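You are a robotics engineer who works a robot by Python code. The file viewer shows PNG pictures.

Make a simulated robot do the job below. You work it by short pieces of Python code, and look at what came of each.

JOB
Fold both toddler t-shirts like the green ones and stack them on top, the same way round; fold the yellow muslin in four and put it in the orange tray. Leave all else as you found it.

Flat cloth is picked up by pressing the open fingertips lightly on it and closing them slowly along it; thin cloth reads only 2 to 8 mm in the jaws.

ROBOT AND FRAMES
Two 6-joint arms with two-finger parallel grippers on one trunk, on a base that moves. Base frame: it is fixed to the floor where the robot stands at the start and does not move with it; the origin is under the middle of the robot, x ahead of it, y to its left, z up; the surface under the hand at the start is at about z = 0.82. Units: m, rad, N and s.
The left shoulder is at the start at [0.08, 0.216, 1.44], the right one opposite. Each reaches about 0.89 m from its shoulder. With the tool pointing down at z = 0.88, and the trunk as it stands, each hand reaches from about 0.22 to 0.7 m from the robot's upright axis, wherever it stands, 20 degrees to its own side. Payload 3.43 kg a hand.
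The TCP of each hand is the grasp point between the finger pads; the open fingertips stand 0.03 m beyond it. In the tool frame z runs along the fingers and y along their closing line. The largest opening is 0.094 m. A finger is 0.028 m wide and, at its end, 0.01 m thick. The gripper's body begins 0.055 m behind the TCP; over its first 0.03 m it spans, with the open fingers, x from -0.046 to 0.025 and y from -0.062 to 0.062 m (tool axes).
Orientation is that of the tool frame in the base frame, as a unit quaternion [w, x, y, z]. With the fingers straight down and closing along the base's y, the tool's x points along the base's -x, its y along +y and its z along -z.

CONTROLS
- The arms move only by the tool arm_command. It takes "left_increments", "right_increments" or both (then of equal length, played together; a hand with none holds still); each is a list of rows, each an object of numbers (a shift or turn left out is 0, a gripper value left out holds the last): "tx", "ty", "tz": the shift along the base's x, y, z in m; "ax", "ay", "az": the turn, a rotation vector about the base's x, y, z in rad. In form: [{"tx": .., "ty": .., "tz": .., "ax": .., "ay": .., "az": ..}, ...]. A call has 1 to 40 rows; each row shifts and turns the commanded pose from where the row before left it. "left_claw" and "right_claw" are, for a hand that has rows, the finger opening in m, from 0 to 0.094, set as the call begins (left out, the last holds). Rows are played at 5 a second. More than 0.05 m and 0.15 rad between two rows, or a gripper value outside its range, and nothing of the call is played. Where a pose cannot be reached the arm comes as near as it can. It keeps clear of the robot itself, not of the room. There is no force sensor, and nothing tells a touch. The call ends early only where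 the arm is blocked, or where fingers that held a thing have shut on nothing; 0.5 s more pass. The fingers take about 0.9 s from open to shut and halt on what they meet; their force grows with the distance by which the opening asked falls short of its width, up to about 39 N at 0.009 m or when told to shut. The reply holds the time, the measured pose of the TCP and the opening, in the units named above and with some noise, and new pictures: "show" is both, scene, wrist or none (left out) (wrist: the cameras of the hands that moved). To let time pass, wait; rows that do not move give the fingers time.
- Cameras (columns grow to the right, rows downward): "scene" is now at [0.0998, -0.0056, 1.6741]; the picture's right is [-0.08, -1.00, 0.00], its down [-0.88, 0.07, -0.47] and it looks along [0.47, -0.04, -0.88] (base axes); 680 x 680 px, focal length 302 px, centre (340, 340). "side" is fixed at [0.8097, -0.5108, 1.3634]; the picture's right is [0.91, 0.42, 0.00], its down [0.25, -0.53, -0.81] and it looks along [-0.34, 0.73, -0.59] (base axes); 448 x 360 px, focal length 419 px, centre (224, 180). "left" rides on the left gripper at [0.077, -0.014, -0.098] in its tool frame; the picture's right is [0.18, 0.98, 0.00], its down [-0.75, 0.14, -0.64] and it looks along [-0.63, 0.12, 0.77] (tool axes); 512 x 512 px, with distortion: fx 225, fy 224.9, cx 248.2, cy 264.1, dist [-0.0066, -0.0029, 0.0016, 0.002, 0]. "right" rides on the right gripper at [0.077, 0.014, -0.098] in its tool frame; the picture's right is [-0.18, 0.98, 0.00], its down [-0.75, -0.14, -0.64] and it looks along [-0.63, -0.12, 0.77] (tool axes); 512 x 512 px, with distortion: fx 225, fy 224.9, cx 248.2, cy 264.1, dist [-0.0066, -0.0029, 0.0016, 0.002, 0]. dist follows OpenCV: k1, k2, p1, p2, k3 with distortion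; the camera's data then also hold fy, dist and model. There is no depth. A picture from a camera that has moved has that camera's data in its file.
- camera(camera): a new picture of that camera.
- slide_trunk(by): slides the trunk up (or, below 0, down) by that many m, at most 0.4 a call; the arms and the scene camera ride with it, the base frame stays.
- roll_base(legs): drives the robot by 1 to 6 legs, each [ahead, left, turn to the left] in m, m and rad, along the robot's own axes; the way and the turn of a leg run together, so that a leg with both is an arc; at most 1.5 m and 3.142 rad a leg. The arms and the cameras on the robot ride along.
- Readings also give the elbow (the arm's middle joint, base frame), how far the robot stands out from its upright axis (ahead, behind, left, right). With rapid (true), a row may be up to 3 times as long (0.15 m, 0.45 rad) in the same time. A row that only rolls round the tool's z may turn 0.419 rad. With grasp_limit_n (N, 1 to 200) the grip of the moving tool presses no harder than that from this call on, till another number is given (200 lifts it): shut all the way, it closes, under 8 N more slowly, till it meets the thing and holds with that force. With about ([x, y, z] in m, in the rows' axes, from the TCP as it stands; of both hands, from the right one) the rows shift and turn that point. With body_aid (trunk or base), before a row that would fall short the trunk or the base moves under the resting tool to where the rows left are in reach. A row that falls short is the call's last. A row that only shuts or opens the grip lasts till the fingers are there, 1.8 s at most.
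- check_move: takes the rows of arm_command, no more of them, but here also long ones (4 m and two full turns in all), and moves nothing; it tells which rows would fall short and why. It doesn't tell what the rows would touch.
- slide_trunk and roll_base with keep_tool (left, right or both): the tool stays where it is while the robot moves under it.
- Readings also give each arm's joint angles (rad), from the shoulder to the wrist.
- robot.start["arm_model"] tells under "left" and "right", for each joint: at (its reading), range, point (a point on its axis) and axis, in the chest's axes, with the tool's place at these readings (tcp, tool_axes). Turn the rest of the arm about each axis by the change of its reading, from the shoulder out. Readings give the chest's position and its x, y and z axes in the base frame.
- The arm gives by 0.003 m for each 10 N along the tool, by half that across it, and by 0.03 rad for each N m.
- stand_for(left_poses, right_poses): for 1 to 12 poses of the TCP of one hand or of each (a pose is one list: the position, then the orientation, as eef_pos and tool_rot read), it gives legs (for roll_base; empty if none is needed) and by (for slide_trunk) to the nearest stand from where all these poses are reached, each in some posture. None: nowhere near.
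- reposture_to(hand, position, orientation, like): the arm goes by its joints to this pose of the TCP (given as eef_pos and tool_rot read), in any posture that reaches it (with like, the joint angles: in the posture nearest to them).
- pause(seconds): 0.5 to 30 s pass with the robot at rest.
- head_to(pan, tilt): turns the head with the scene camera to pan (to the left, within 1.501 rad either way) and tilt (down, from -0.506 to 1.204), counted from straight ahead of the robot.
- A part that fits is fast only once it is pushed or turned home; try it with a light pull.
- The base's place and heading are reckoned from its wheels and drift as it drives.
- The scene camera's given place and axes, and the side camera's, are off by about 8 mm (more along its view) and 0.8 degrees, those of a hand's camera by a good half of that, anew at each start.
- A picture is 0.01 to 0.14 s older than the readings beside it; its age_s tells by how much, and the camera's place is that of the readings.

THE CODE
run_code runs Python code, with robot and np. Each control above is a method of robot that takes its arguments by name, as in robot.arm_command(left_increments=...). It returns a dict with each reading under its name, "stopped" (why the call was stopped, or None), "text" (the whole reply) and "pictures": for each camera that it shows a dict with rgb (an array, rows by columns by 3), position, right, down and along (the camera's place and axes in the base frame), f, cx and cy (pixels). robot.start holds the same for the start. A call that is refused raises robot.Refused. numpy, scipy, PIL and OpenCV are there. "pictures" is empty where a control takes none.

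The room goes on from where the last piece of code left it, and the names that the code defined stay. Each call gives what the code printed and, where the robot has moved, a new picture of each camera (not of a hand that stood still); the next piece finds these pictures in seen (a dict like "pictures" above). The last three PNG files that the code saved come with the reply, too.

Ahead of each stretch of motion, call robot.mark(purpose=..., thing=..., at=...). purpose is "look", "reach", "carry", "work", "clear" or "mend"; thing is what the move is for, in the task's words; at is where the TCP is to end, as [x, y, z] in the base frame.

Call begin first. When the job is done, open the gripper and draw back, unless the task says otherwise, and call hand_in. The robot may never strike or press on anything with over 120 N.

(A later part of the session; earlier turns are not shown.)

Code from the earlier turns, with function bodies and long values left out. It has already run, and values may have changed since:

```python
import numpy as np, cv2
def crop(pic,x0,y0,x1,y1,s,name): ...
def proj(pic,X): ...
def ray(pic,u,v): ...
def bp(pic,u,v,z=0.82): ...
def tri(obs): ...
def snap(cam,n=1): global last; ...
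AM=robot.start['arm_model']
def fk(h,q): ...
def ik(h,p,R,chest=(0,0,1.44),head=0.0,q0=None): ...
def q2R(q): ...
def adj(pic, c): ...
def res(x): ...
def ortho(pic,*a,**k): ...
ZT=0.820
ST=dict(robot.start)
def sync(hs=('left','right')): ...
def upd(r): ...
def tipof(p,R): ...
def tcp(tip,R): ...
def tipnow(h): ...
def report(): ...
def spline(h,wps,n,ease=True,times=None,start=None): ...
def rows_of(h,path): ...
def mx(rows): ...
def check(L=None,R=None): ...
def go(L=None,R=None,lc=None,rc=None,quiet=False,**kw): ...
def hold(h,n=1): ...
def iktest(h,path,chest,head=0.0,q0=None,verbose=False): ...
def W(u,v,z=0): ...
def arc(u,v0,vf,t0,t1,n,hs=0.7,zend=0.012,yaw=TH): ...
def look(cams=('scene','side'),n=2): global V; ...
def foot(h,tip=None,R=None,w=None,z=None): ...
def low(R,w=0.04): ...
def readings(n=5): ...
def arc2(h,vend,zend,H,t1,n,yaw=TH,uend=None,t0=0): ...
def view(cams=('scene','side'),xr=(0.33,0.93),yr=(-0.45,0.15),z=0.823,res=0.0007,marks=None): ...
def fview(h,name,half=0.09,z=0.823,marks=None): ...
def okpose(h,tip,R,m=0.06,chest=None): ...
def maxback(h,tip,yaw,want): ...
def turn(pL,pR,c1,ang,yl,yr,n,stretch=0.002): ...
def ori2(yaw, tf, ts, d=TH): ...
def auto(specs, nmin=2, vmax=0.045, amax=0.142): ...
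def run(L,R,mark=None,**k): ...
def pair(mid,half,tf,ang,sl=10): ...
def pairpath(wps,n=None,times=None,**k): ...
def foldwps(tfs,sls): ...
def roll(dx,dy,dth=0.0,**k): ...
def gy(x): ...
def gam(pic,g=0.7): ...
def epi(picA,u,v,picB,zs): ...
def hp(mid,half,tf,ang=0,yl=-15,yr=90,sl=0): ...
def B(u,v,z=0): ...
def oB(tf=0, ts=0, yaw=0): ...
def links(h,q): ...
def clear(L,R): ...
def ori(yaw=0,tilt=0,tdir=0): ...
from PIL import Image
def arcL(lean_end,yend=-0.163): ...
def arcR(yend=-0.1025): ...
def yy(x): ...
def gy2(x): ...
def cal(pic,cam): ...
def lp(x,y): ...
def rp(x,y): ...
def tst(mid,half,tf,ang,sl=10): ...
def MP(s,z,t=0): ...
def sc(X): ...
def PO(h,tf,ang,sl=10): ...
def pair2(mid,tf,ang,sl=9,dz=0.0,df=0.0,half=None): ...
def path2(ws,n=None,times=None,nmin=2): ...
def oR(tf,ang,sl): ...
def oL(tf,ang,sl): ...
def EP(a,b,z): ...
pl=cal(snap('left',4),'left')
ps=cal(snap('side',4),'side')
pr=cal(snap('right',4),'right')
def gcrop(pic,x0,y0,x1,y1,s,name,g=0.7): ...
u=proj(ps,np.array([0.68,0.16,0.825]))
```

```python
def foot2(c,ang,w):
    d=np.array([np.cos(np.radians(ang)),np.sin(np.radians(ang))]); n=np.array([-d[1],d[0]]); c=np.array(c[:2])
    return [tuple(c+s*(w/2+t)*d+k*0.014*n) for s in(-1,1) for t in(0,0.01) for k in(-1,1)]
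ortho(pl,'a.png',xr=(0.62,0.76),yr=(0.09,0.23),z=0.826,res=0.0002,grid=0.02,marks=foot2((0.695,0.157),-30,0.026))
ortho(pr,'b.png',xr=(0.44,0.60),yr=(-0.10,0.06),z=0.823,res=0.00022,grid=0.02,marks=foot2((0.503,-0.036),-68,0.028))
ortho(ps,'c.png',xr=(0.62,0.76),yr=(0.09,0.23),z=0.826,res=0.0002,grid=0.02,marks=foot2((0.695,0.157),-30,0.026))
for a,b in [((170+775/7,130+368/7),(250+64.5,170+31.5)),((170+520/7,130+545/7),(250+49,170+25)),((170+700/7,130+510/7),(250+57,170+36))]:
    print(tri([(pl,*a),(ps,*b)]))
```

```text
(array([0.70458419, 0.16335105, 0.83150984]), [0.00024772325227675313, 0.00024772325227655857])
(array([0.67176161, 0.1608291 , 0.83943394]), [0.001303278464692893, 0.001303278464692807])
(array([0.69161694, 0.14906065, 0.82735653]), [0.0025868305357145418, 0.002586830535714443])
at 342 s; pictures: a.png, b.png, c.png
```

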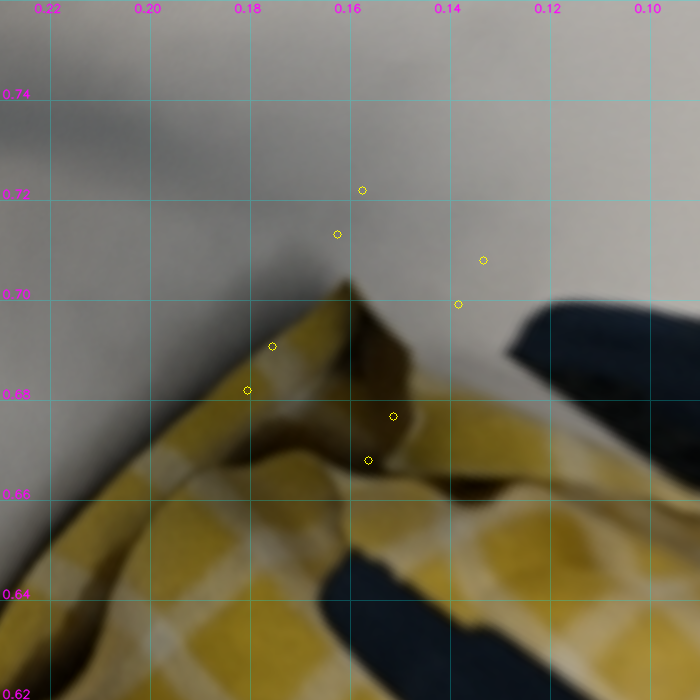

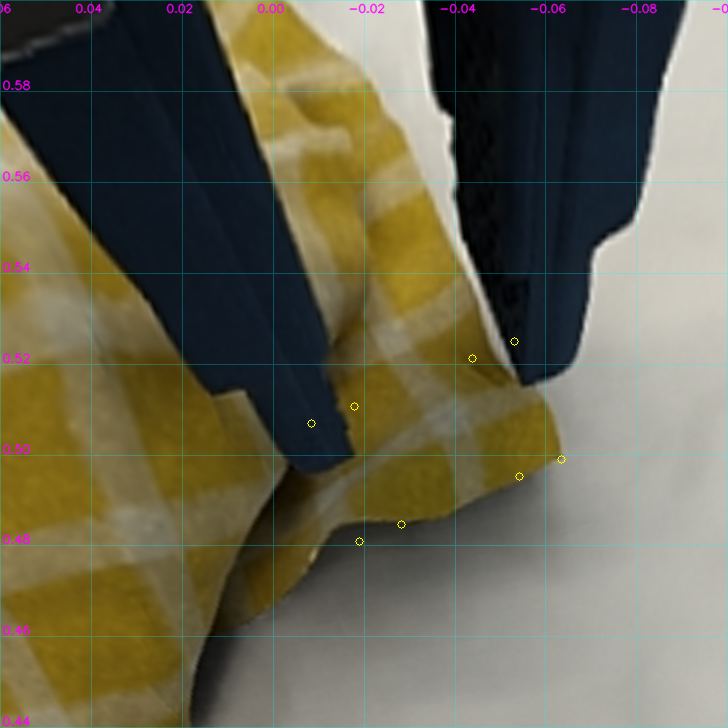

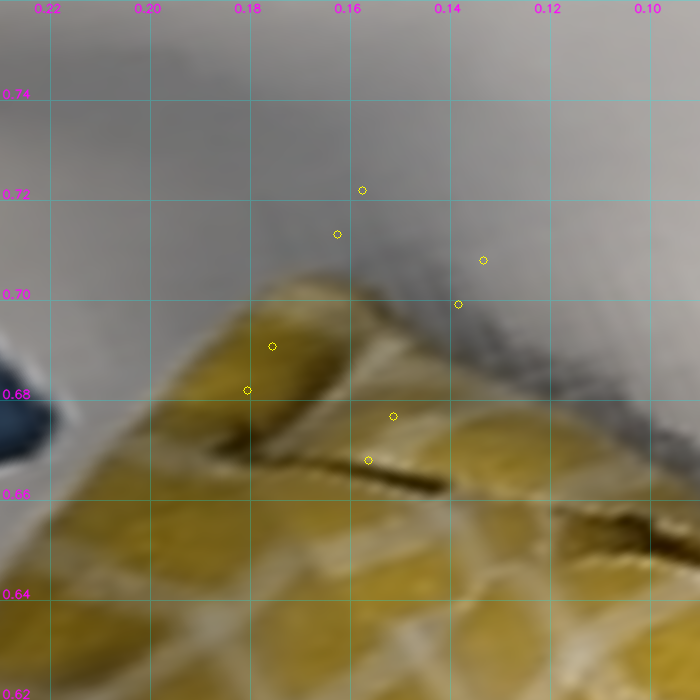

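```python
RL=oL(1,-32,1); RR=oR(0,-68,1)
pLc=np.array([0.6935,0.158,ZT+0.0005]); pRc=np.array([0.505,-0.035,ZT-0.001])
L,R=auto({'left':([(pLc+[0,0,0.028],RL),(pLc,RL)],[1,2]),'right':([(pRc+[0,0,0.02],RR),(pRc,RR)],[1,2])},nmin=6)
print(len(L),clear(L,R).min())
run(L,R,('mend','yellow muslin'),lc=0.03,rc=0.028)
report()
look(('side','left','right'),3)
gcrop(V['left'],140,130,340,300,4.5,'a.png',0.8); gcrop(V['right'],160,130,360,300,4.5,'c.png',0.8); gcrop(V['side'],120,150,350,330,4,'b.png',0.9)
```

```text
6 0.168
{'left_increments': (np.float64(0.015), np.float64(0.048)), 'right_increments': (np.float64(0.01), np.float64(0.007))}
every row is in reach
left tip [0.6943 0.1587 0.8217] err mm [0.9 0.8 1.2] rot err 0.005 w 0.03 q [-0.466, 0.67, 0.0, 0.625, 0.023, -1.281, -1.681]
right tip [ 0.5054 -0.0343  0.8211] err mm [0.4 0.7 2.1] rot err 0.005 w 0.0277 q [0.049, -0.162, 0.0, 1.785, 0.007, -1.609, -0.428]
t 343.4 stopped None chest [0.1225, 0.1913, 1.4396] base [0.1214, 0.1934, 0.013]
left tip [0.6943 0.1587 0.8217] err mm [0.9 0.8 1.2] rot err 0.005 w 0.03 q [-0.466, 0.67, 0.0, 0.625, 0.023, -1.281, -1.681]
right tip [ 0.5054 -0.0343  0.8211] err mm [0.4 0.7 2.1] rot err 0.005 w 0.0277 q [0.049, -0.162, 0.0, 1.785, 0.007, -1.609, -0.428]
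t 343.4 stopped None chest [0.1225, 0.1913, 1.4396] base [0.1214, 0.1934, 0.013]
at 343 s; pictures: scene, right, left, side, a.png, c.png, b.png
```

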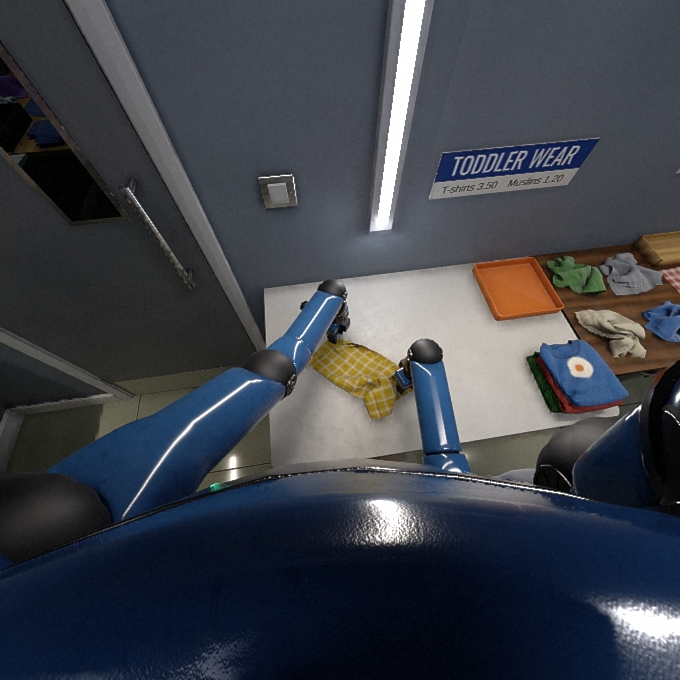

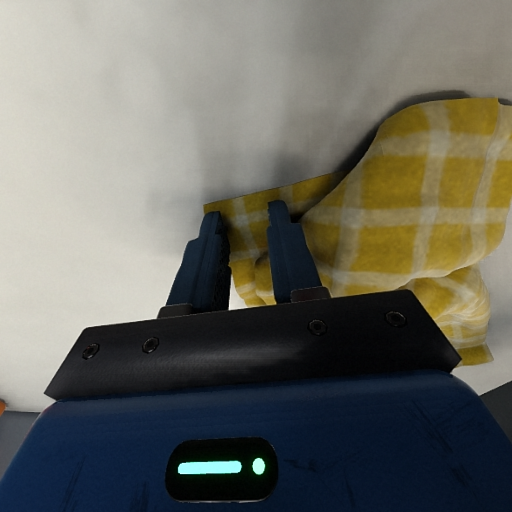

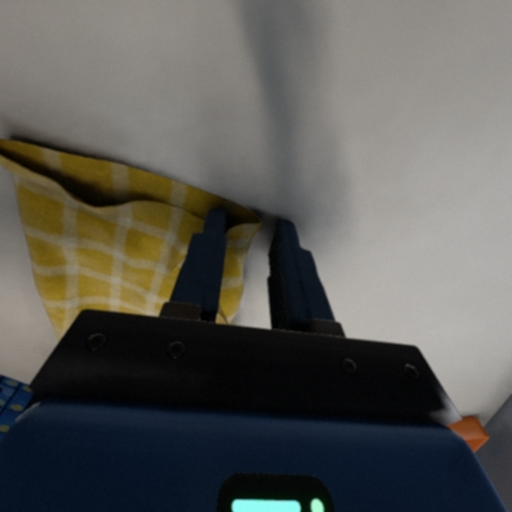

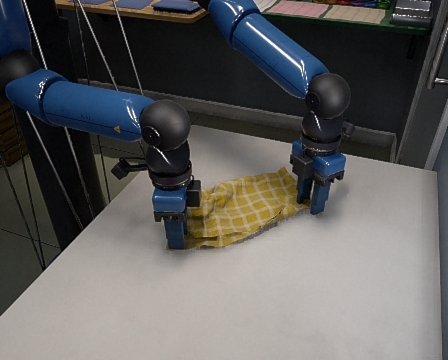

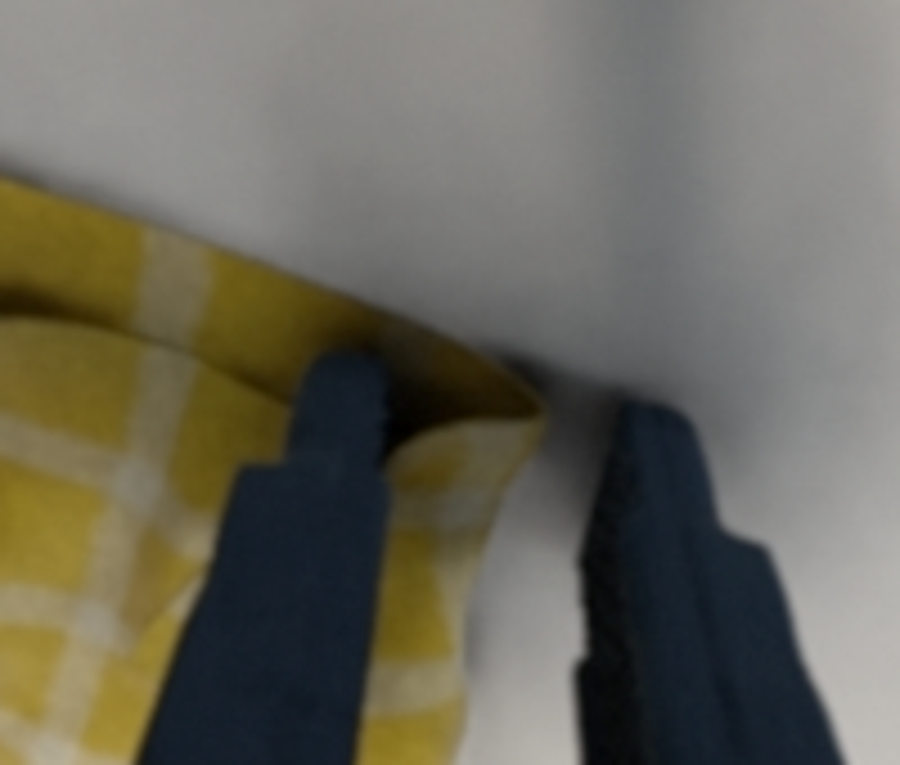

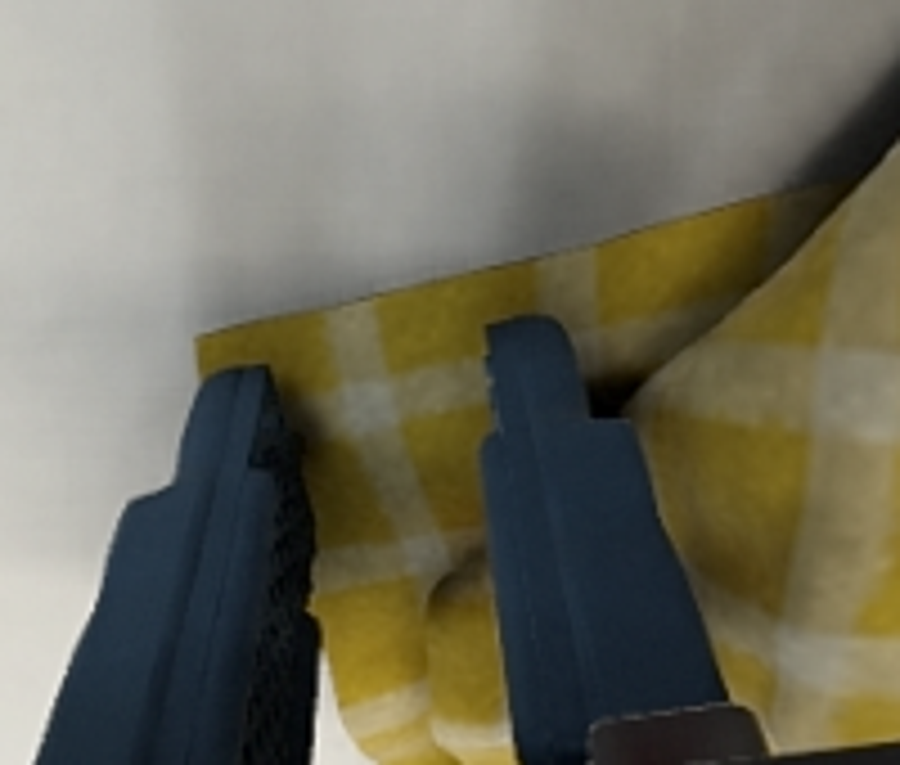

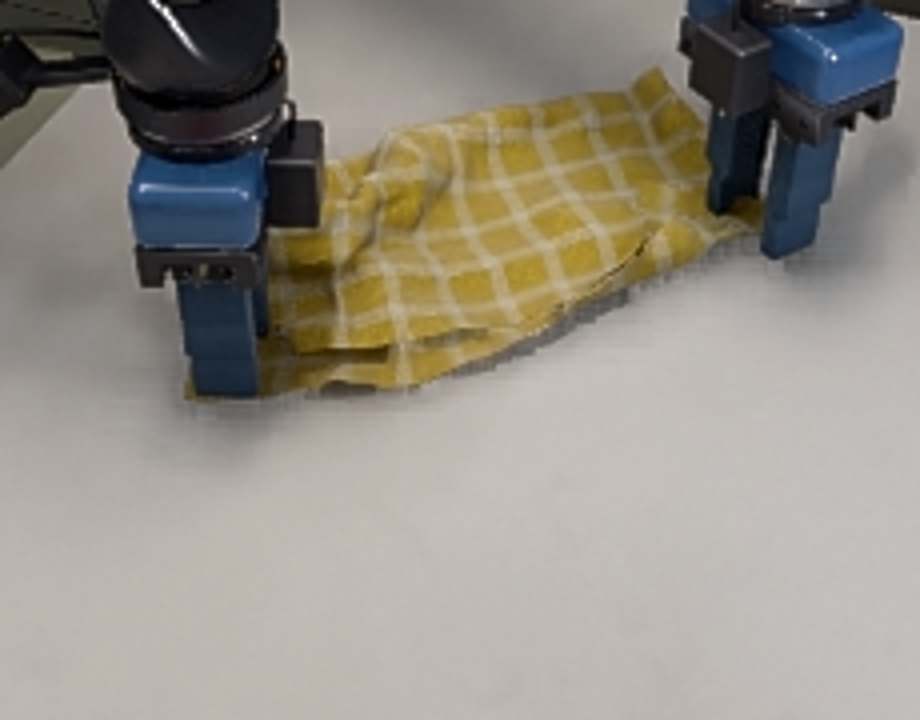

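```python
def dv(a): return np.array([np.cos(np.radians(a)),np.sin(np.radians(a)),0.0])
L=spline('left',[(pLc-0.007*dv(-32),RL)],5); R=spline('right',[(pRc-0.004*dv(-68),RR)],5)
run(L,R,('mend','yellow muslin'),lc=0.0,rc=0.0)
report()
look(('side','left','right'),3)
gcrop(V['left'],140,130,340,300,4.5,'a.png',0.8); gcrop(V['right'],160,130,360,300,4.5,'c.png',0.8); gcrop(V['side'],120,150,350,330,4,'b.png',0.9)
```

```text
{'left_increments': (np.float64(0.002), np.float64(0.0)), 'right_increments': (np.float64(0.001), np.float64(0.0))}
every row is in reach
left tip [0.6886 0.1622 0.8216] err mm [1.1 0.6 1.1] rot err 0.005 w 0.0019 q [-0.466, 0.628, 0.0, 0.702, 0.023, -1.318, -1.681]
right tip [ 0.5042 -0.0313  0.8211] err mm [ 0.6 -0.   2.1] rot err 0.006 w 0.0015 q [0.038, -0.168, 0.0, 1.792, 0.007, -1.606, -0.417]
t 344.9 stopped None chest [0.1229, 0.1911, 1.4395] base [0.1215, 0.1934, 0.013]
left tip [0.6886 0.1622 0.8216] err mm [1.1 0.6 1.1] rot err 0.005 w 0.0019 q [-0.466, 0.628, 0.0, 0.702, 0.023, -1.318, -1.681]
right tip [ 0.5042 -0.0313  0.8211] err mm [ 0.6 -0.   2.1] rot err 0.006 w 0.0015 q [0.038, -0.168, 0.0, 1.792, 0.007, -1.606, -0.417]
t 344.9 stopped None chest [0.1229, 0.1911, 1.4395] base [0.1215, 0.1934, 0.013]
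at 345 s; pictures: scene, right, left, side, a.png, c.png, b.png
```

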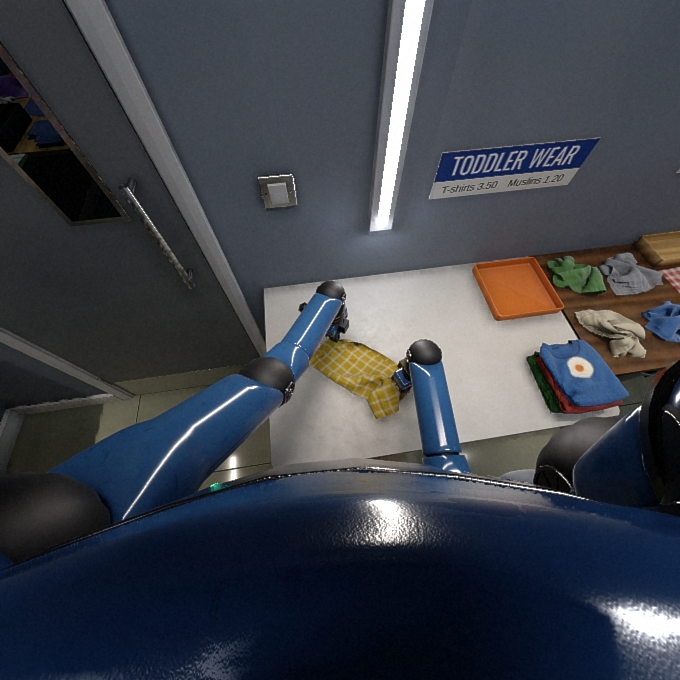

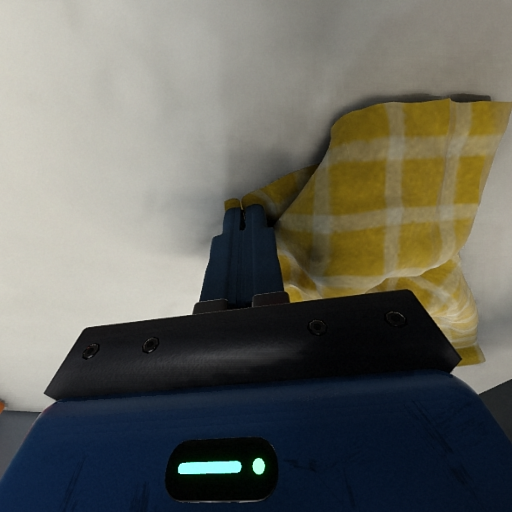

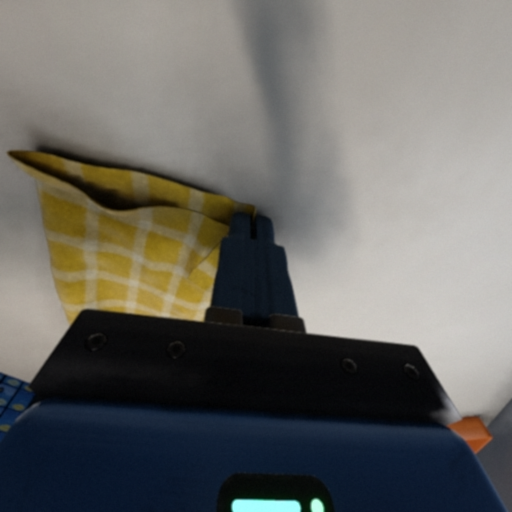

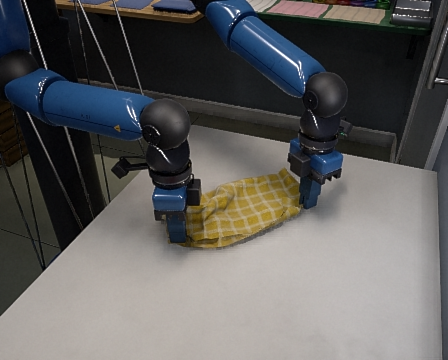

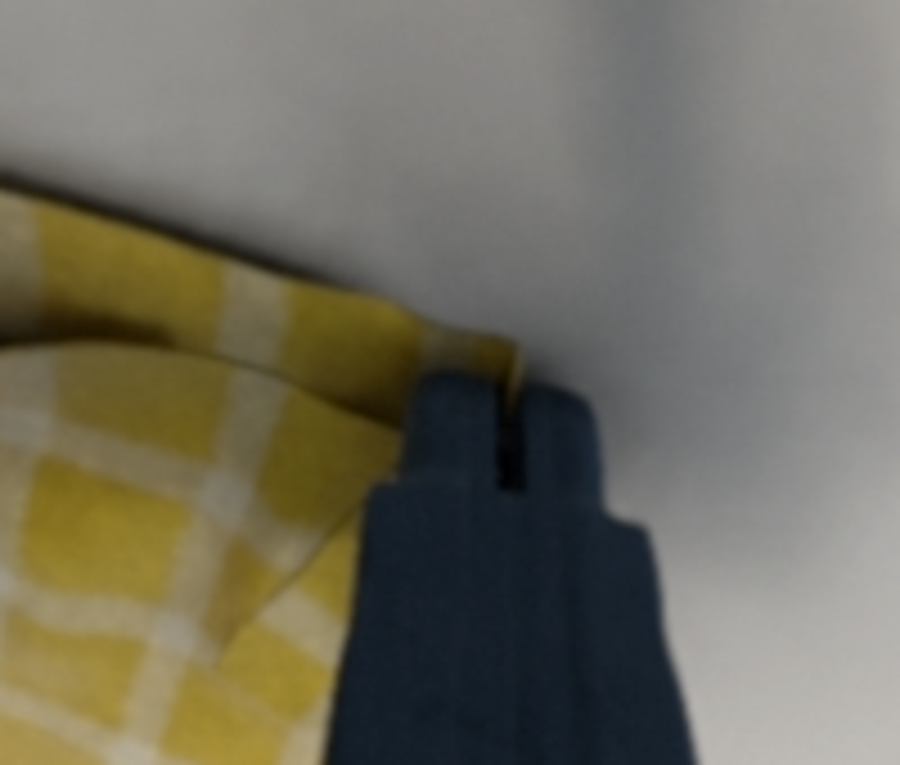

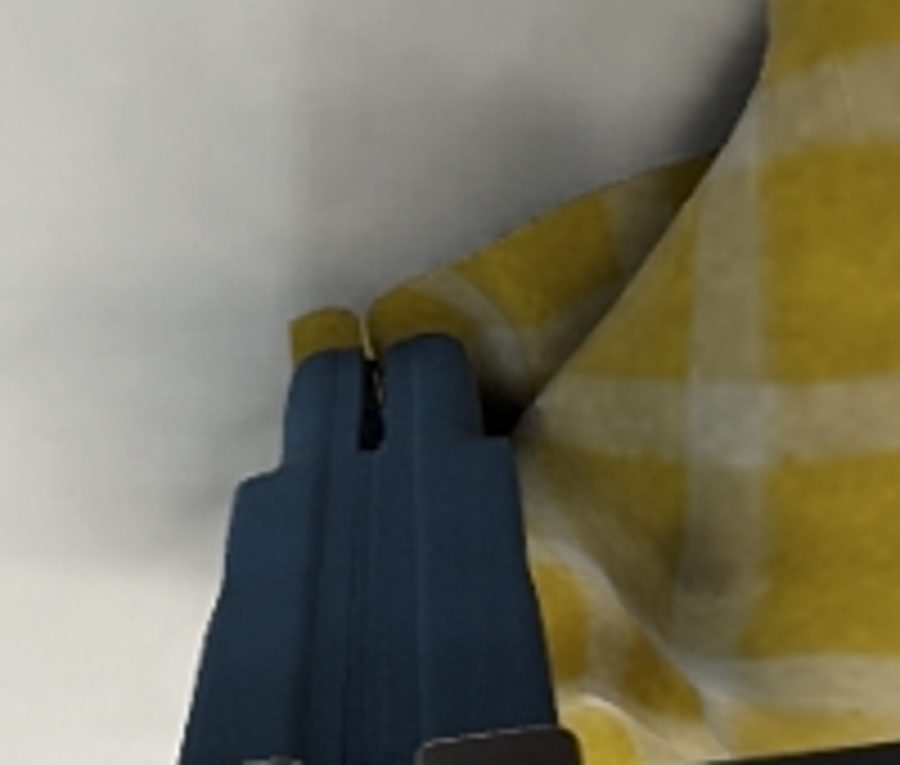

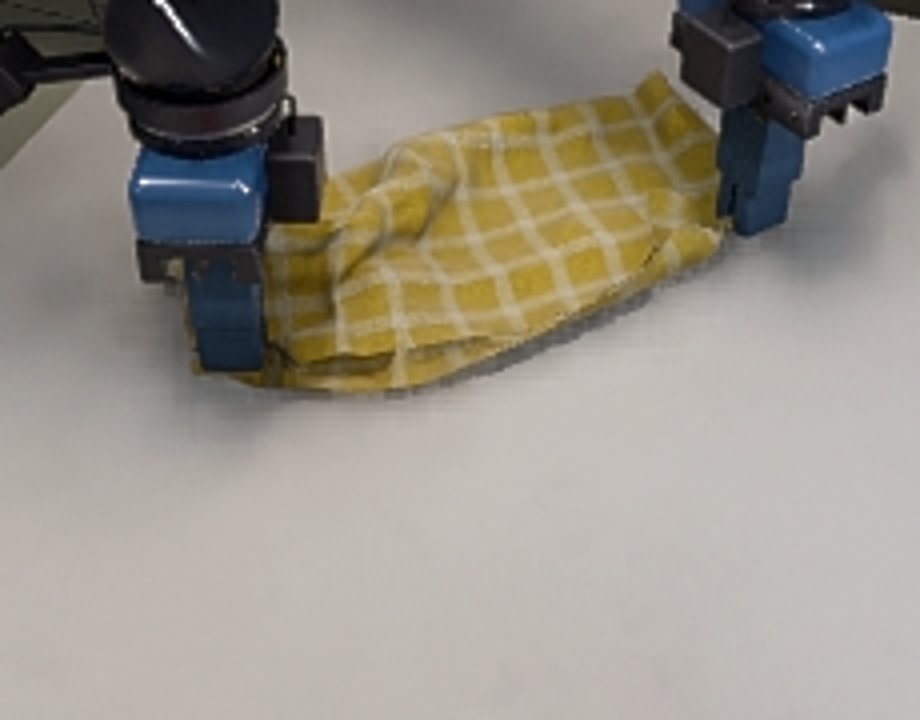

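```python
qL0=np.array(ST['left_joint angles']); qR0=np.array(ST['right_joint angles'])
def feas(mid,half,tf,ang,sl,chest,q0=None):
    a,b=pair(mid,half,tf,ang,sl); o=[]; qs=[]
    for i,(h,p) in enumerate((('left',a),('right',b))):
        qq=np.array([0,0.3,0,1.4,0,-1.5,(-1.5 if h=='left' else -0.5) if ang<0 else (0.5 if h=='left' else 1.5)]) if q0 is None else q0[i]
        q,e=ik(h,tcp(*p),p[1],chest,0.013,qq); qs.append(q)
        rg=np.array(AM[h]['range']); mg=np.minimum(q-rg[:,0],rg[:,1]-q)[[0,1,3,4,5,6]].min()
        o.append(mg if e<5e-4 else -e*10)
    s=np.linspace(0,1,10)[:,None]
    cl=min(np.linalg.norm((a+s*(b-a))[:,None]-(c+s*(d-c))[None],axis=2).min()-r1-r2 for a,b,r1 in links('left',qs[0]) for c,d,r2 in links('right',qs[1]))
    return np.round(o,2).tolist(),round(float(cl),3),qs
# in robot-relative terms: chest at (0,0)
C0=np.array([0,0,1.4395])
for ax in (45,50):
  for cx,cy in [(0.42,0.0),(0.42,0.06),(0.45,0.0),(0.45,0.06),(0.42,-0.06)]:
    c=np.array([cx,cy,0]); a1=ax-90; f1=dv(a1); f2=dv(ax); Z=lambda z:np.array([0,0,z])
    be=c+0.08*f1
    print('ax',ax,'c',cx,cy)
    print('  P2',[(tf,feas(be-0.17*f1+Z(0.955),0.142,tf,a1,3,C0)[:2]) for tf in (0,15,30)])
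    print('  P3',[(tf,feas(be-0.015*f1+Z(0.836),0.142,tf,a1,3,C0)[0]) for tf in (-10,0,10)])
    print('  Q1',[(tf,feas(c+0.145*f2+Z(0.82),0.06,tf,ax,4,C0)[:2]) for tf in (0,8)])
    print('  Q2',[(tf,feas(c+Z(0.965),0.06,tf,ax,8,C0)[:2]) for tf in (10,20)])
    print('  Q3',[(tf,feas(c-0.145*f2+Z(0.84),0.06,tf,ax,8,C0)[:2]) for tf in (10,20)])
```

```text
ax 45 c 0.42 0.0
  P2 [(0, ([-0.08, 0.03], 0.124)), (15, ([0.15, 0.0], 0.124)), (30, ([0.36, -0.11], 0.096))]
  P3 [(-10, [0.52, 0.28]), (0, [0.52, 0.39]), (10, [0.6, 0.48])]
  Q1 [(0, ([0.47, -1.64], 0.085)), (8, ([0.54, -1.4], 0.085))]
  Q2 [(10, ([0.11, -2.2], 0.105)), (20, ([0.15, -1.93], 0.089))]
  Q3 [(10, ([0.42, -1.32], 0.071)), (20, ([0.37, -1.06], 0.066))]
ax 45 c 0.42 0.06
  P2 [(0, ([-0.09, 0.01], 0.087)), (15, ([0.11, -0.07], 0.082)), (30, ([0.28, -0.18], 0.045))]
  P3 [(-10, [0.45, 0.31]), (0, [0.48, 0.39]), (10, [0.56, 0.44])]
  Q1 [(0, ([0.46, -1.65], 0.068)), (8, ([0.55, -1.4], 0.069))]
  Q2 [(10, ([0.13, -2.36], 0.116)), (20, ([0.21, -2.07], 0.097))]
  Q3 [(10, ([0.46, -1.56], 0.084)), (20, ([0.4, -1.28], 0.075))]
ax 45 c 0.45 0.0
  P2 [(0, ([-0.03, 0.02], 0.123)), (15, ([0.16, 0.02], 0.125)), (30, ([0.37, -0.03], 0.095))]
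  P3 [(-10, [-0.08, 0.28]), (0, [0.62, 0.38]), (10, [0.66, 0.48])]
  Q1 [(0, ([0.49, -1.61], 0.074)), (8, ([0.56, -1.36], 0.074))]
  Q2 [(10, ([0.12, -2.21], 0.11)), (20, ([0.17, -1.95], 0.094))]
  Q3 [(10, ([0.44, -1.39], 0.074)), (20, ([0.4, -1.13], 0.068))]
ax 45 c 0.45 0.06
  P2 [(0, ([-0.05, 0.01], 0.088)), (15, ([0.13, -0.04], 0.086)), (30, ([0.3, -0.1], 0.048))]
  P3 [(-10, [0.37, 0.31]), (0, [0.56, 0.38]), (10, [0.62, 0.45])]
  Q1 [(0, ([0.48, -1.64], 0.06)), (8, ([0.57, -1.38], 0.06))]
  Q2 [(10, ([0.14, -2.36], 0.12)), (20, ([0.22, -2.07], 0.1))]
  Q3 [(10, ([0.47, -1.62], 0.086)), (20, ([0.43, -1.33], 0.077))]
ax 45 c 0.42 -0.06
  P2 [(0, ([-0.05, 0.06], 0.154)), (15, ([0.18, 0.08], 0.159)), (30, ([0.44, 0.01], 0.143))]
  P3 [(-10, [-0.04, 0.25]), (0, [0.59, 0.38]), (10, [0.65, 0.52])]
  Q1 [(0, ([0.48, -1.6], 0.095)), (8, ([0.54, -1.38], 0.096))]
  Q2 [(10, ([0.1, -1.99], 0.092)), (20, ([0.12, -1.76], 0.078))]
  Q3 [(10, ([0.42, -1.08], 0.056)), (20, ([0.37, -0.84], 0.02))]
ax 50 c 0.42 0.0
  P2 [(0, ([-0.09, 0.03], 0.141)), (15, ([0.16, 0.04], 0.143)), (30, ([0.4, 0.0], 0.113))]
  P3 [(-10, [0.47, 0.26]), (0, [0.5, 0.38]), (10, [0.59, 0.5])]
  Q1 [(0, ([0.46, -1.6], 0.084)), (8, ([0.53, -1.36], 0.084))]
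  Q2 [(10, ([0.1, -2.11], 0.101)), (20, ([0.12, -1.86], 0.087))]
  Q3 [(10, ([0.4, -1.25], 0.068)), (20, ([0.34, -0.99], 0.05))]
ax 50 c 0.42 0.06
  P2 [(0, ([-0.1, 0.01], 0.106)), (15, ([0.12, -0.02], 0.101)), (30, ([0.32, -0.09], 0.061))]
  P3 [(-10, [0.42, 0.29]), (0, [0.46, 0.38]), (10, [0.56, 0.46])]
  Q1 [(0, ([0.45, -1.63], 0.07)), (8, ([0.54, -1.37], 0.07))]
  Q2 [(10, ([0.12, -2.29], 0.114)), (20, ([0.17, -2.01], 0.097))]
  Q3 [(10, ([0.43, -1.49], 0.079)), (20, ([0.36, -1.22], 0.071))]
ax 50 c 0.45 0.0
  P2 [(0, ([-0.05, 0.02], 0.14)), (15, ([0.17, 0.06], 0.143)), (30, ([0.4, 0.05], 0.118))]
  P3 [(-10, [-0.02, 0.26]), (0, [0.58, 0.38]), (10, [0.65, 0.49])]
  Q1 [(0, ([0.48, -1.57], 0.073)), (8, ([0.55, -1.32], 0.073))]
  Q2 [(10, ([0.11, -2.11], 0.108)), (20, ([0.14, -1.87], 0.092))]
  Q3 [(10, ([0.42, -1.31], 0.072)), (20, ([0.37, -1.06], 0.059))]
ax 50 c 0.45 0.06
  P2 [(0, ([-0.07, 0.01], 0.107)), (15, ([0.14, 0.01], 0.106)), (30, ([0.33, -0.01], 0.066))]
  P3 [(-10, [0.5, 0.3]), (0, [0.54, 0.38]), (10, [0.61, 0.47])]
  Q1 [(0, ([0.47, -1.62], 0.061)), (8, ([0.55, -1.36], 0.06))]
  Q2 [(10, ([0.12, -2.27], 0.121)), (20, ([0.18, -2.0], 0.102))]
  Q3 [(10, ([0.44, -1.53], 0.082)), (20, ([0.39, -1.26], 0.074))]
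ax 50 c 0.42 -0.06
  P2 [(0, ([-0.06, 0.06], 0.172)), (15, ([0.19, 0.13], 0.177)), (30, ([0.45, 0.1], 0.164))]
  P3 [(-10, [0.37, 0.23]), (0, [0.56, 0.37]), (10, [0.64, 0.52])]
  Q1 [(0, ([0.48, -1.55], 0.093)), (8, ([0.52, -1.33], 0.094))]
  Q2 [(10, ([0.08, -1.89], 0.089)), (20, ([0.09, -1.68], 0.076))]
  Q3 [(10, ([0.41, -1.0], 0.04)), (20, ([0.35, -0.77], 0.005))]
at 345 s; pictures: none, as the robot has not moved
```

```python
def feas(mid,half,tf,ang,sl,chest,q0=None):
    a,b=pair(mid,half,tf,ang,sl); o=[]; qs=[]
    for i,(h,p) in enumerate((('left',a),('right',b))):
        qq=np.array([0,0.3,0,1.4,0,-1.5,(-1.57+np.radians(ang)) if h=='left' else (-1.57-np.radians(ang))]) if q0 is None else q0[i]
        q,e=ik(h,tcp(*p),p[1],chest,0.013,qq); qs.append(q)
        rg=np.array(AM[h]['range']); mg=np.minimum(q-rg[:,0],rg[:,1]-q)[[0,1,3,4,5,6]].min()
        o.append(mg if e<5e-4 else -e*10)
    s=np.linspace(0,1,10)[:,None]
    cl=min(np.linalg.norm((a+s*(b-a))[:,None]-(c+s*(d-c))[None],axis=2).min()-r1-r2 for a,b,r1 in links('left',qs[0]) for c,d,r2 in links('right',qs[1]))
    return np.round(o,2).tolist(),round(float(cl),3),qs
Z=lambda z:np.array([0,0,z])
for ax in (45,52):
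  for cx,cy in [(0.43,0.0),(0.43,0.05),(0.46,0.0),(0.43,-0.05),(0.46,-0.05)]:
    c=np.array([cx,cy,0]); a1=ax-90; f1=dv(a1); f2=dv(ax)
    be=c+0.08*f1
    print('ax',ax,'c',cx,cy)
    print('  P2',[(tf,feas(be-0.17*f1+Z(0.955),0.142,tf,a1,3,C0)[:2]) for tf in (10,15,20)])
    print('  P3',[(tf,feas(be-0.015*f1+Z(0.836),0.142,tf,a1,3,C0)[0]) for tf in (-20,-10,0)])
    print('  Q1',[(tf,feas(c+0.145*f2+Z(0.82),0.06,tf,ax,4,C0)[:2]) for tf in (0,8)])
    print('  Q2',[(tf,feas(c+Z(0.965),0.06,tf,ax,8,C0)[:2]) for tf in (10,20)])
    print('  Q3',[(tf,feas(c-0.145*f2+Z(0.84),0.06,tf,ax,8,C0)[:2]) for tf in (10,20)])
```

```text
ax 45 c 0.43 0.0
  P2 [(10, ([0.09, 0.01], 0.124)), (15, ([0.15, 0.0], 0.124)), (20, ([0.22, -0.02], 0.117))]
  P3 [(-20, [-0.21, 0.18]), (-10, [0.44, 0.28]), (0, [0.55, 0.38])]
  Q1 [(0, ([0.48, -0.02], 0.048)), (8, ([0.55, 0.68], 0.048))]
  Q2 [(10, ([0.12, 0.09], 0.069)), (20, ([0.16, 0.24], 0.068))]
  Q3 [(10, ([0.43, 0.39], 0.043)), (20, ([0.38, 0.52], 0.029))]
ax 45 c 0.43 0.05
  P2 [(10, ([0.07, -0.03], 0.092)), (15, ([0.12, -0.05], 0.091)), (20, ([0.18, -0.08], 0.078))]
  P3 [(-20, [-0.12, 0.23]), (-10, [0.5, 0.3]), (0, [0.51, 0.38])]
  Q1 [(0, ([0.47, -0.18], 0.045)), (8, ([0.55, 0.32], 0.049))]
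  Q2 [(10, ([0.13, 0.12], 0.069)), (20, ([0.2, 0.28], 0.069))]
  Q3 [(10, ([0.45, 0.42], 0.061)), (20, ([0.4, 0.59], 0.053))]
ax 45 c 0.46 0.0
  P2 [(10, ([0.11, 0.02], 0.124)), (15, ([0.17, 0.02], 0.125)), (20, ([0.24, 0.02], 0.119))]
  P3 [(-20, [-0.39, 0.19]), (-10, [-0.13, 0.28]), (0, [0.59, 0.38])]
  Q1 [(0, ([0.5, -0.19], 0.042)), (8, ([0.57, -0.01], 0.048))]
  Q2 [(10, ([0.13, 0.11], 0.069)), (20, ([0.18, 0.25], 0.066))]
  Q3 [(10, ([0.45, 0.38], 0.042)), (20, ([0.41, 0.51], 0.03))]
ax 45 c 0.43 -0.05
  P2 [(10, ([0.11, 0.07], 0.151)), (15, ([0.18, 0.07], 0.153)), (20, ([0.26, 0.05], 0.154))]
  P3 [(-20, [-0.33, 0.14]), (-10, [-0.07, 0.25]), (0, [0.61, 0.38])]
  Q1 [(0, ([0.49, 0.6], 0.046)), (8, ([0.55, 0.71], 0.044))]
  Q2 [(10, ([0.11, 0.05], 0.062)), (20, ([0.13, 0.19], 0.057))]
  Q3 [(10, ([0.42, 0.35], 0.019)), (20, ([0.37, 0.4], 0.001))]
ax 45 c 0.46 -0.05
  P2 [(10, ([0.13, 0.06], 0.15)), (15, ([0.2, 0.07], 0.151)), (20, ([0.27, 0.08], 0.152))]
  P3 [(-20, [-0.5, 0.15]), (-10, [-0.24, 0.26]), (0, [0.26, 0.37])]
  Q1 [(0, ([0.52, -0.06], 0.046)), (8, ([0.57, 0.6], 0.043))]
  Q2 [(10, ([0.13, 0.07], 0.061)), (20, ([0.16, 0.21], 0.056))]
  Q3 [(10, ([0.45, 0.34], 0.021)), (20, ([0.41, 0.42], 0.005))]
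ax 52 c 0.43 0.0
  P2 [(10, ([0.09, 0.06], 0.149)), (15, ([0.17, 0.07], 0.15)), (20, ([0.25, 0.06], 0.149))]
  P3 [(-20, [-0.15, 0.15]), (-10, [0.5, 0.26]), (0, [0.51, 0.37])]
  Q1 [(0, ([0.47, -0.04], 0.046)), (8, ([0.53, 0.65], 0.044))]
  Q2 [(10, ([0.09, 0.07], 0.062)), (20, ([0.11, 0.21], 0.057))]
  Q3 [(10, ([0.4, 0.35], 0.023)), (20, ([0.34, 0.44], 0.008))]
ax 52 c 0.43 0.05
  P2 [(10, ([0.07, 0.02], 0.119)), (15, ([0.14, 0.02], 0.119)), (20, ([0.21, 0.01], 0.106))]
  P3 [(-20, [-0.07, 0.19]), (-10, [0.45, 0.28]), (0, [0.48, 0.38])]
  Q1 [(0, ([0.46, -0.21], 0.042)), (8, ([0.54, -0.02], 0.048))]
  Q2 [(10, ([0.11, 0.11], 0.069)), (20, ([0.15, 0.26], 0.067))]
  Q3 [(10, ([0.42, 0.38], 0.044)), (20, ([0.36, 0.52], 0.033))]
ax 52 c 0.46 0.0
  P2 [(10, ([0.11, 0.06], 0.149)), (15, ([0.18, 0.08], 0.15)), (20, ([0.26, 0.09], 0.151))]
  P3 [(-20, [-0.32, 0.17]), (-10, [-0.06, 0.26]), (0, [0.6, 0.38])]
  Q1 [(0, ([0.49, -0.21], 0.04)), (8, ([0.55, -0.03], 0.044))]
  Q2 [(10, ([0.11, 0.1], 0.06)), (20, ([0.14, 0.23], 0.055))]
  Q3 [(10, ([0.42, 0.35], 0.023)), (20, ([0.37, 0.45], 0.009))]
ax 52 c 0.43 -0.05
  P2 [(10, ([0.11, 0.12], 0.176)), (15, ([0.19, 0.14], 0.178)), (20, ([0.28, 0.15], 0.177))]
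  P3 [(-20, [-0.25, 0.12]), (-10, [0.33, 0.23]), (0, [0.56, 0.37])]
  Q1 [(0, ([0.48, 0.59], 0.041)), (8, ([0.52, 0.7], 0.038))]
  Q2 [(10, ([0.08, 0.04], 0.048)), (20, ([0.09, 0.17], 0.045))]
  Q3 [(10, ([0.41, 0.31], -0.0)), (20, ([0.35, 0.28], -0.02))]
ax 52 c 0.46 -0.05
  P2 [(10, ([0.13, 0.11], 0.174)), (15, ([0.2, 0.14], 0.177)), (20, ([0.29, 0.16], 0.175))]
  P3 [(-20, [-0.42, 0.14]), (-10, [-0.16, 0.24]), (0, [0.57, 0.37])]
  Q1 [(0, ([0.5, -0.07], 0.041)), (8, ([0.55, 0.58], 0.037))]
  Q2 [(10, ([0.11, 0.06], 0.049)), (20, ([0.12, 0.18], 0.043))]
  Q3 [(10, ([0.43, 0.31], 0.001)), (20, ([0.39, 0.3], -0.017))]
at 345 s; pictures: none, as the robot has not moved
```

```python
for m,tf in [((0.70,0.01,1.15),45),((0.68,0.03,1.15),45),((0.68,0.03,1.15),55),((0.66,0.05,1.15),50),((0.66,0.05,1.15),60),((0.70,0.01,1.15),55)]:
    print(m,tf,feas(m,0.14,tf,-43,3,ST['chest position'])[:2])
a,b=pair((0.607,0.056,0.90),0.134,8,-43,2)
L,R=auto({'left':([(tipnow('left')+[0,0,0.02],RL),a],[1,3]),'right':([(tipnow('right')+[0,0,0.02],oR(1,-63,1)),b],[1,3])},nmin=6)
print(len(L),clear(L,R).min())
run(L,R,('mend','yellow muslin'))
look(('side','left','right'),3)
gcrop(V['side'],120,100,370,330,4,'b.png',0.9)
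```

```text
(0.7, 0.01, 1.15) 45 ([0.53, 0.1], 0.192)
(0.68, 0.03, 1.15) 45 ([0.48, 0.05], 0.191)
(0.68, 0.03, 1.15) 55 ([0.67, 0.06], 0.188)
(0.66, 0.05, 1.15) 50 ([0.53, 0.02], 0.189)
(0.66, 0.05, 1.15) 60 ([0.69, 0.05], 0.184)
(0.7, 0.01, 1.15) 55 ([0.72, 0.1], 0.189)
6 0.164
{'left_increments': (np.float64(0.018), np.float64(0.07)), 'right_increments': (np.float64(0.018), np.float64(0.114))}
every row is in reach
left tip [0.6989 0.1548 0.8998] err mm [ 0.5  1.  -0.2] rot err 0.006 w 0.0019 q [-0.443, 0.51, 0.0, 1.148, 0.084, -1.536, -1.887]
right tip [ 0.5156 -0.0418  0.9004] err mm [-0.   0.1  0.4] rot err 0.003 w 0.0015 q [0.017, -0.195, 0.0, 2.059, -0.066, -1.737, -0.848]
t 346.6 stopped None chest [0.1234, 0.1911, 1.4395] base [0.1214, 0.1934, 0.013]
at 347 s; pictures: scene, right, left, side, b.png
```

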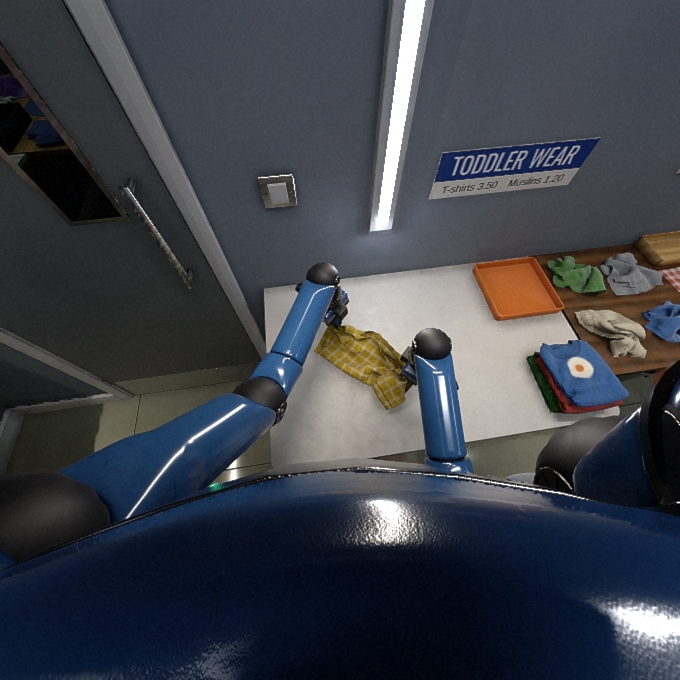

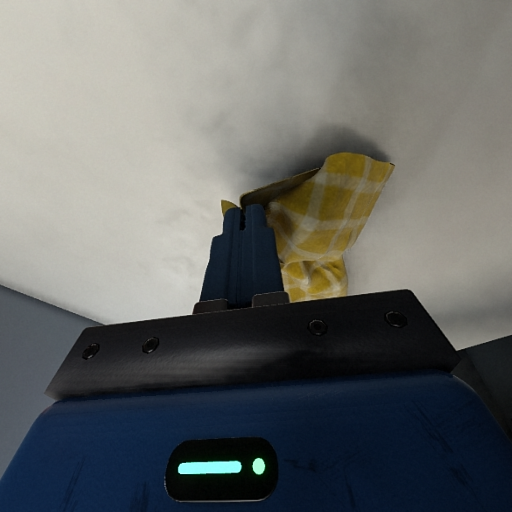

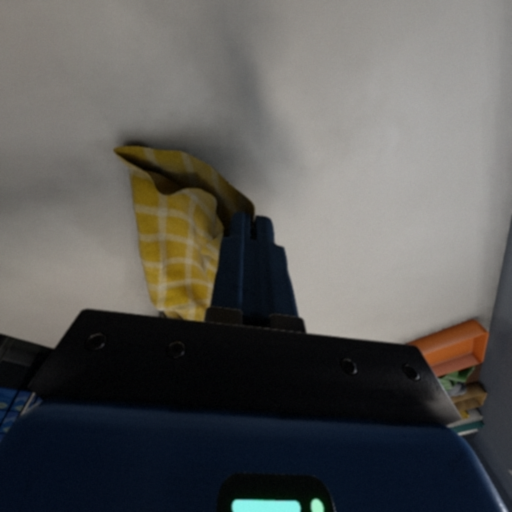

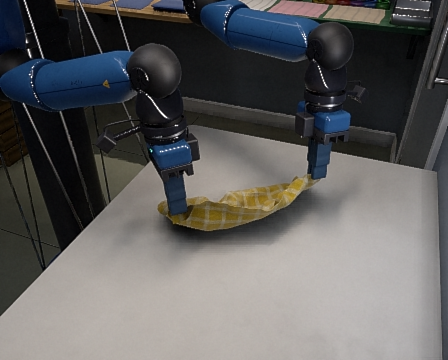

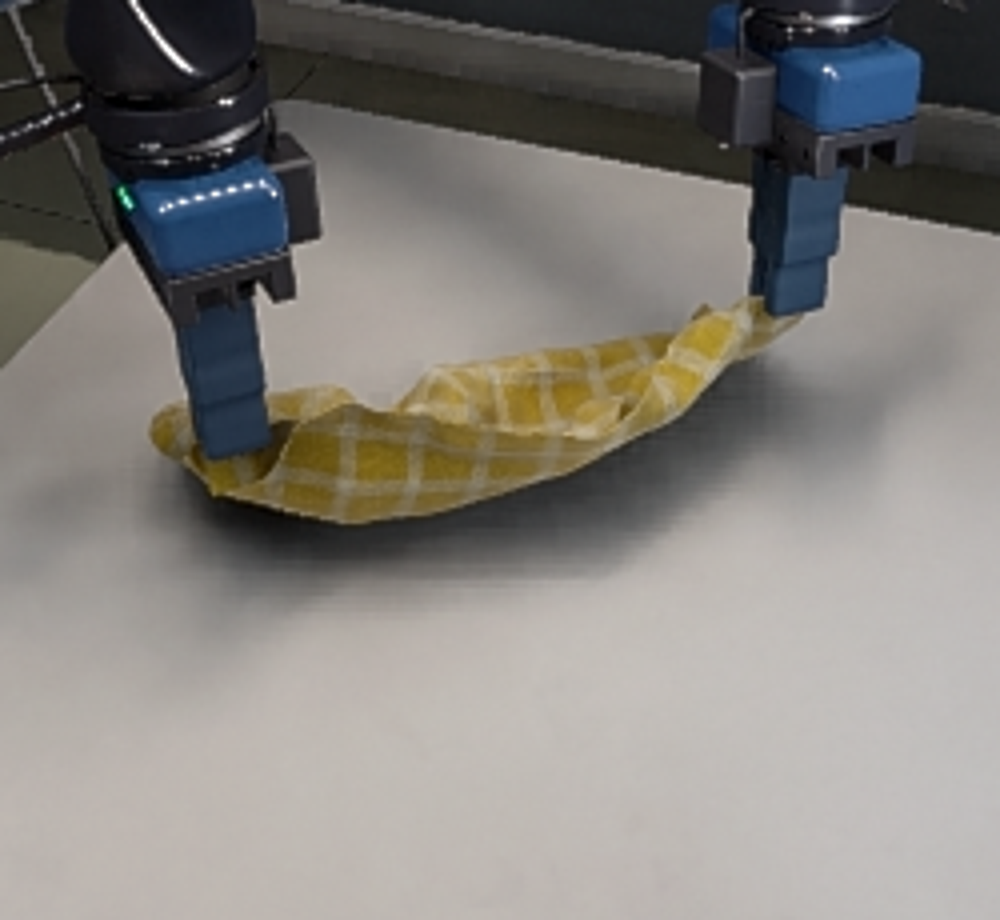

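```python
L,R=pairpath([((0.64,0.04,1.02),0.138,27,-43,3),((0.695,0.012,1.16),0.140,45,-43,3)],14)
print(len(L),clear(L,R).min())
run(L,R,('mend','yellow muslin'))
look(('scene','side','left','right'),3)
gcrop(V['side'],130,0,448,330,3,'b.png',0.9); gcrop(V['scene'],280,220,480,420,4.5,'a.png',0.9)
```

```text
14 0.175
{'left_increments': (np.float64(0.024), np.float64(0.062)), 'right_increments': (np.float64(0.024), np.float64(0.062))}
every row is in reach
left tip [0.7915 0.1153 1.1591] err mm [ 1.   1.  -0.9] rot err 0.003 w 0.0019 q [-0.351, 0.593, 0.0, 1.639, 0.339, -1.511, -1.894]
right tip [ 0.6    -0.0896  1.1606] err mm [0.4 0.7 0.6] rot err 0.003 w 0.0015 q [-0.134, 0.072, 0.0, 2.492, -0.578, -1.906, -1.084]
t 350.1 stopped None chest [0.1237, 0.191, 1.4395] base [0.1214, 0.1934, 0.013]
at 350 s; pictures: scene, right, left, side, b.png, a.png
```

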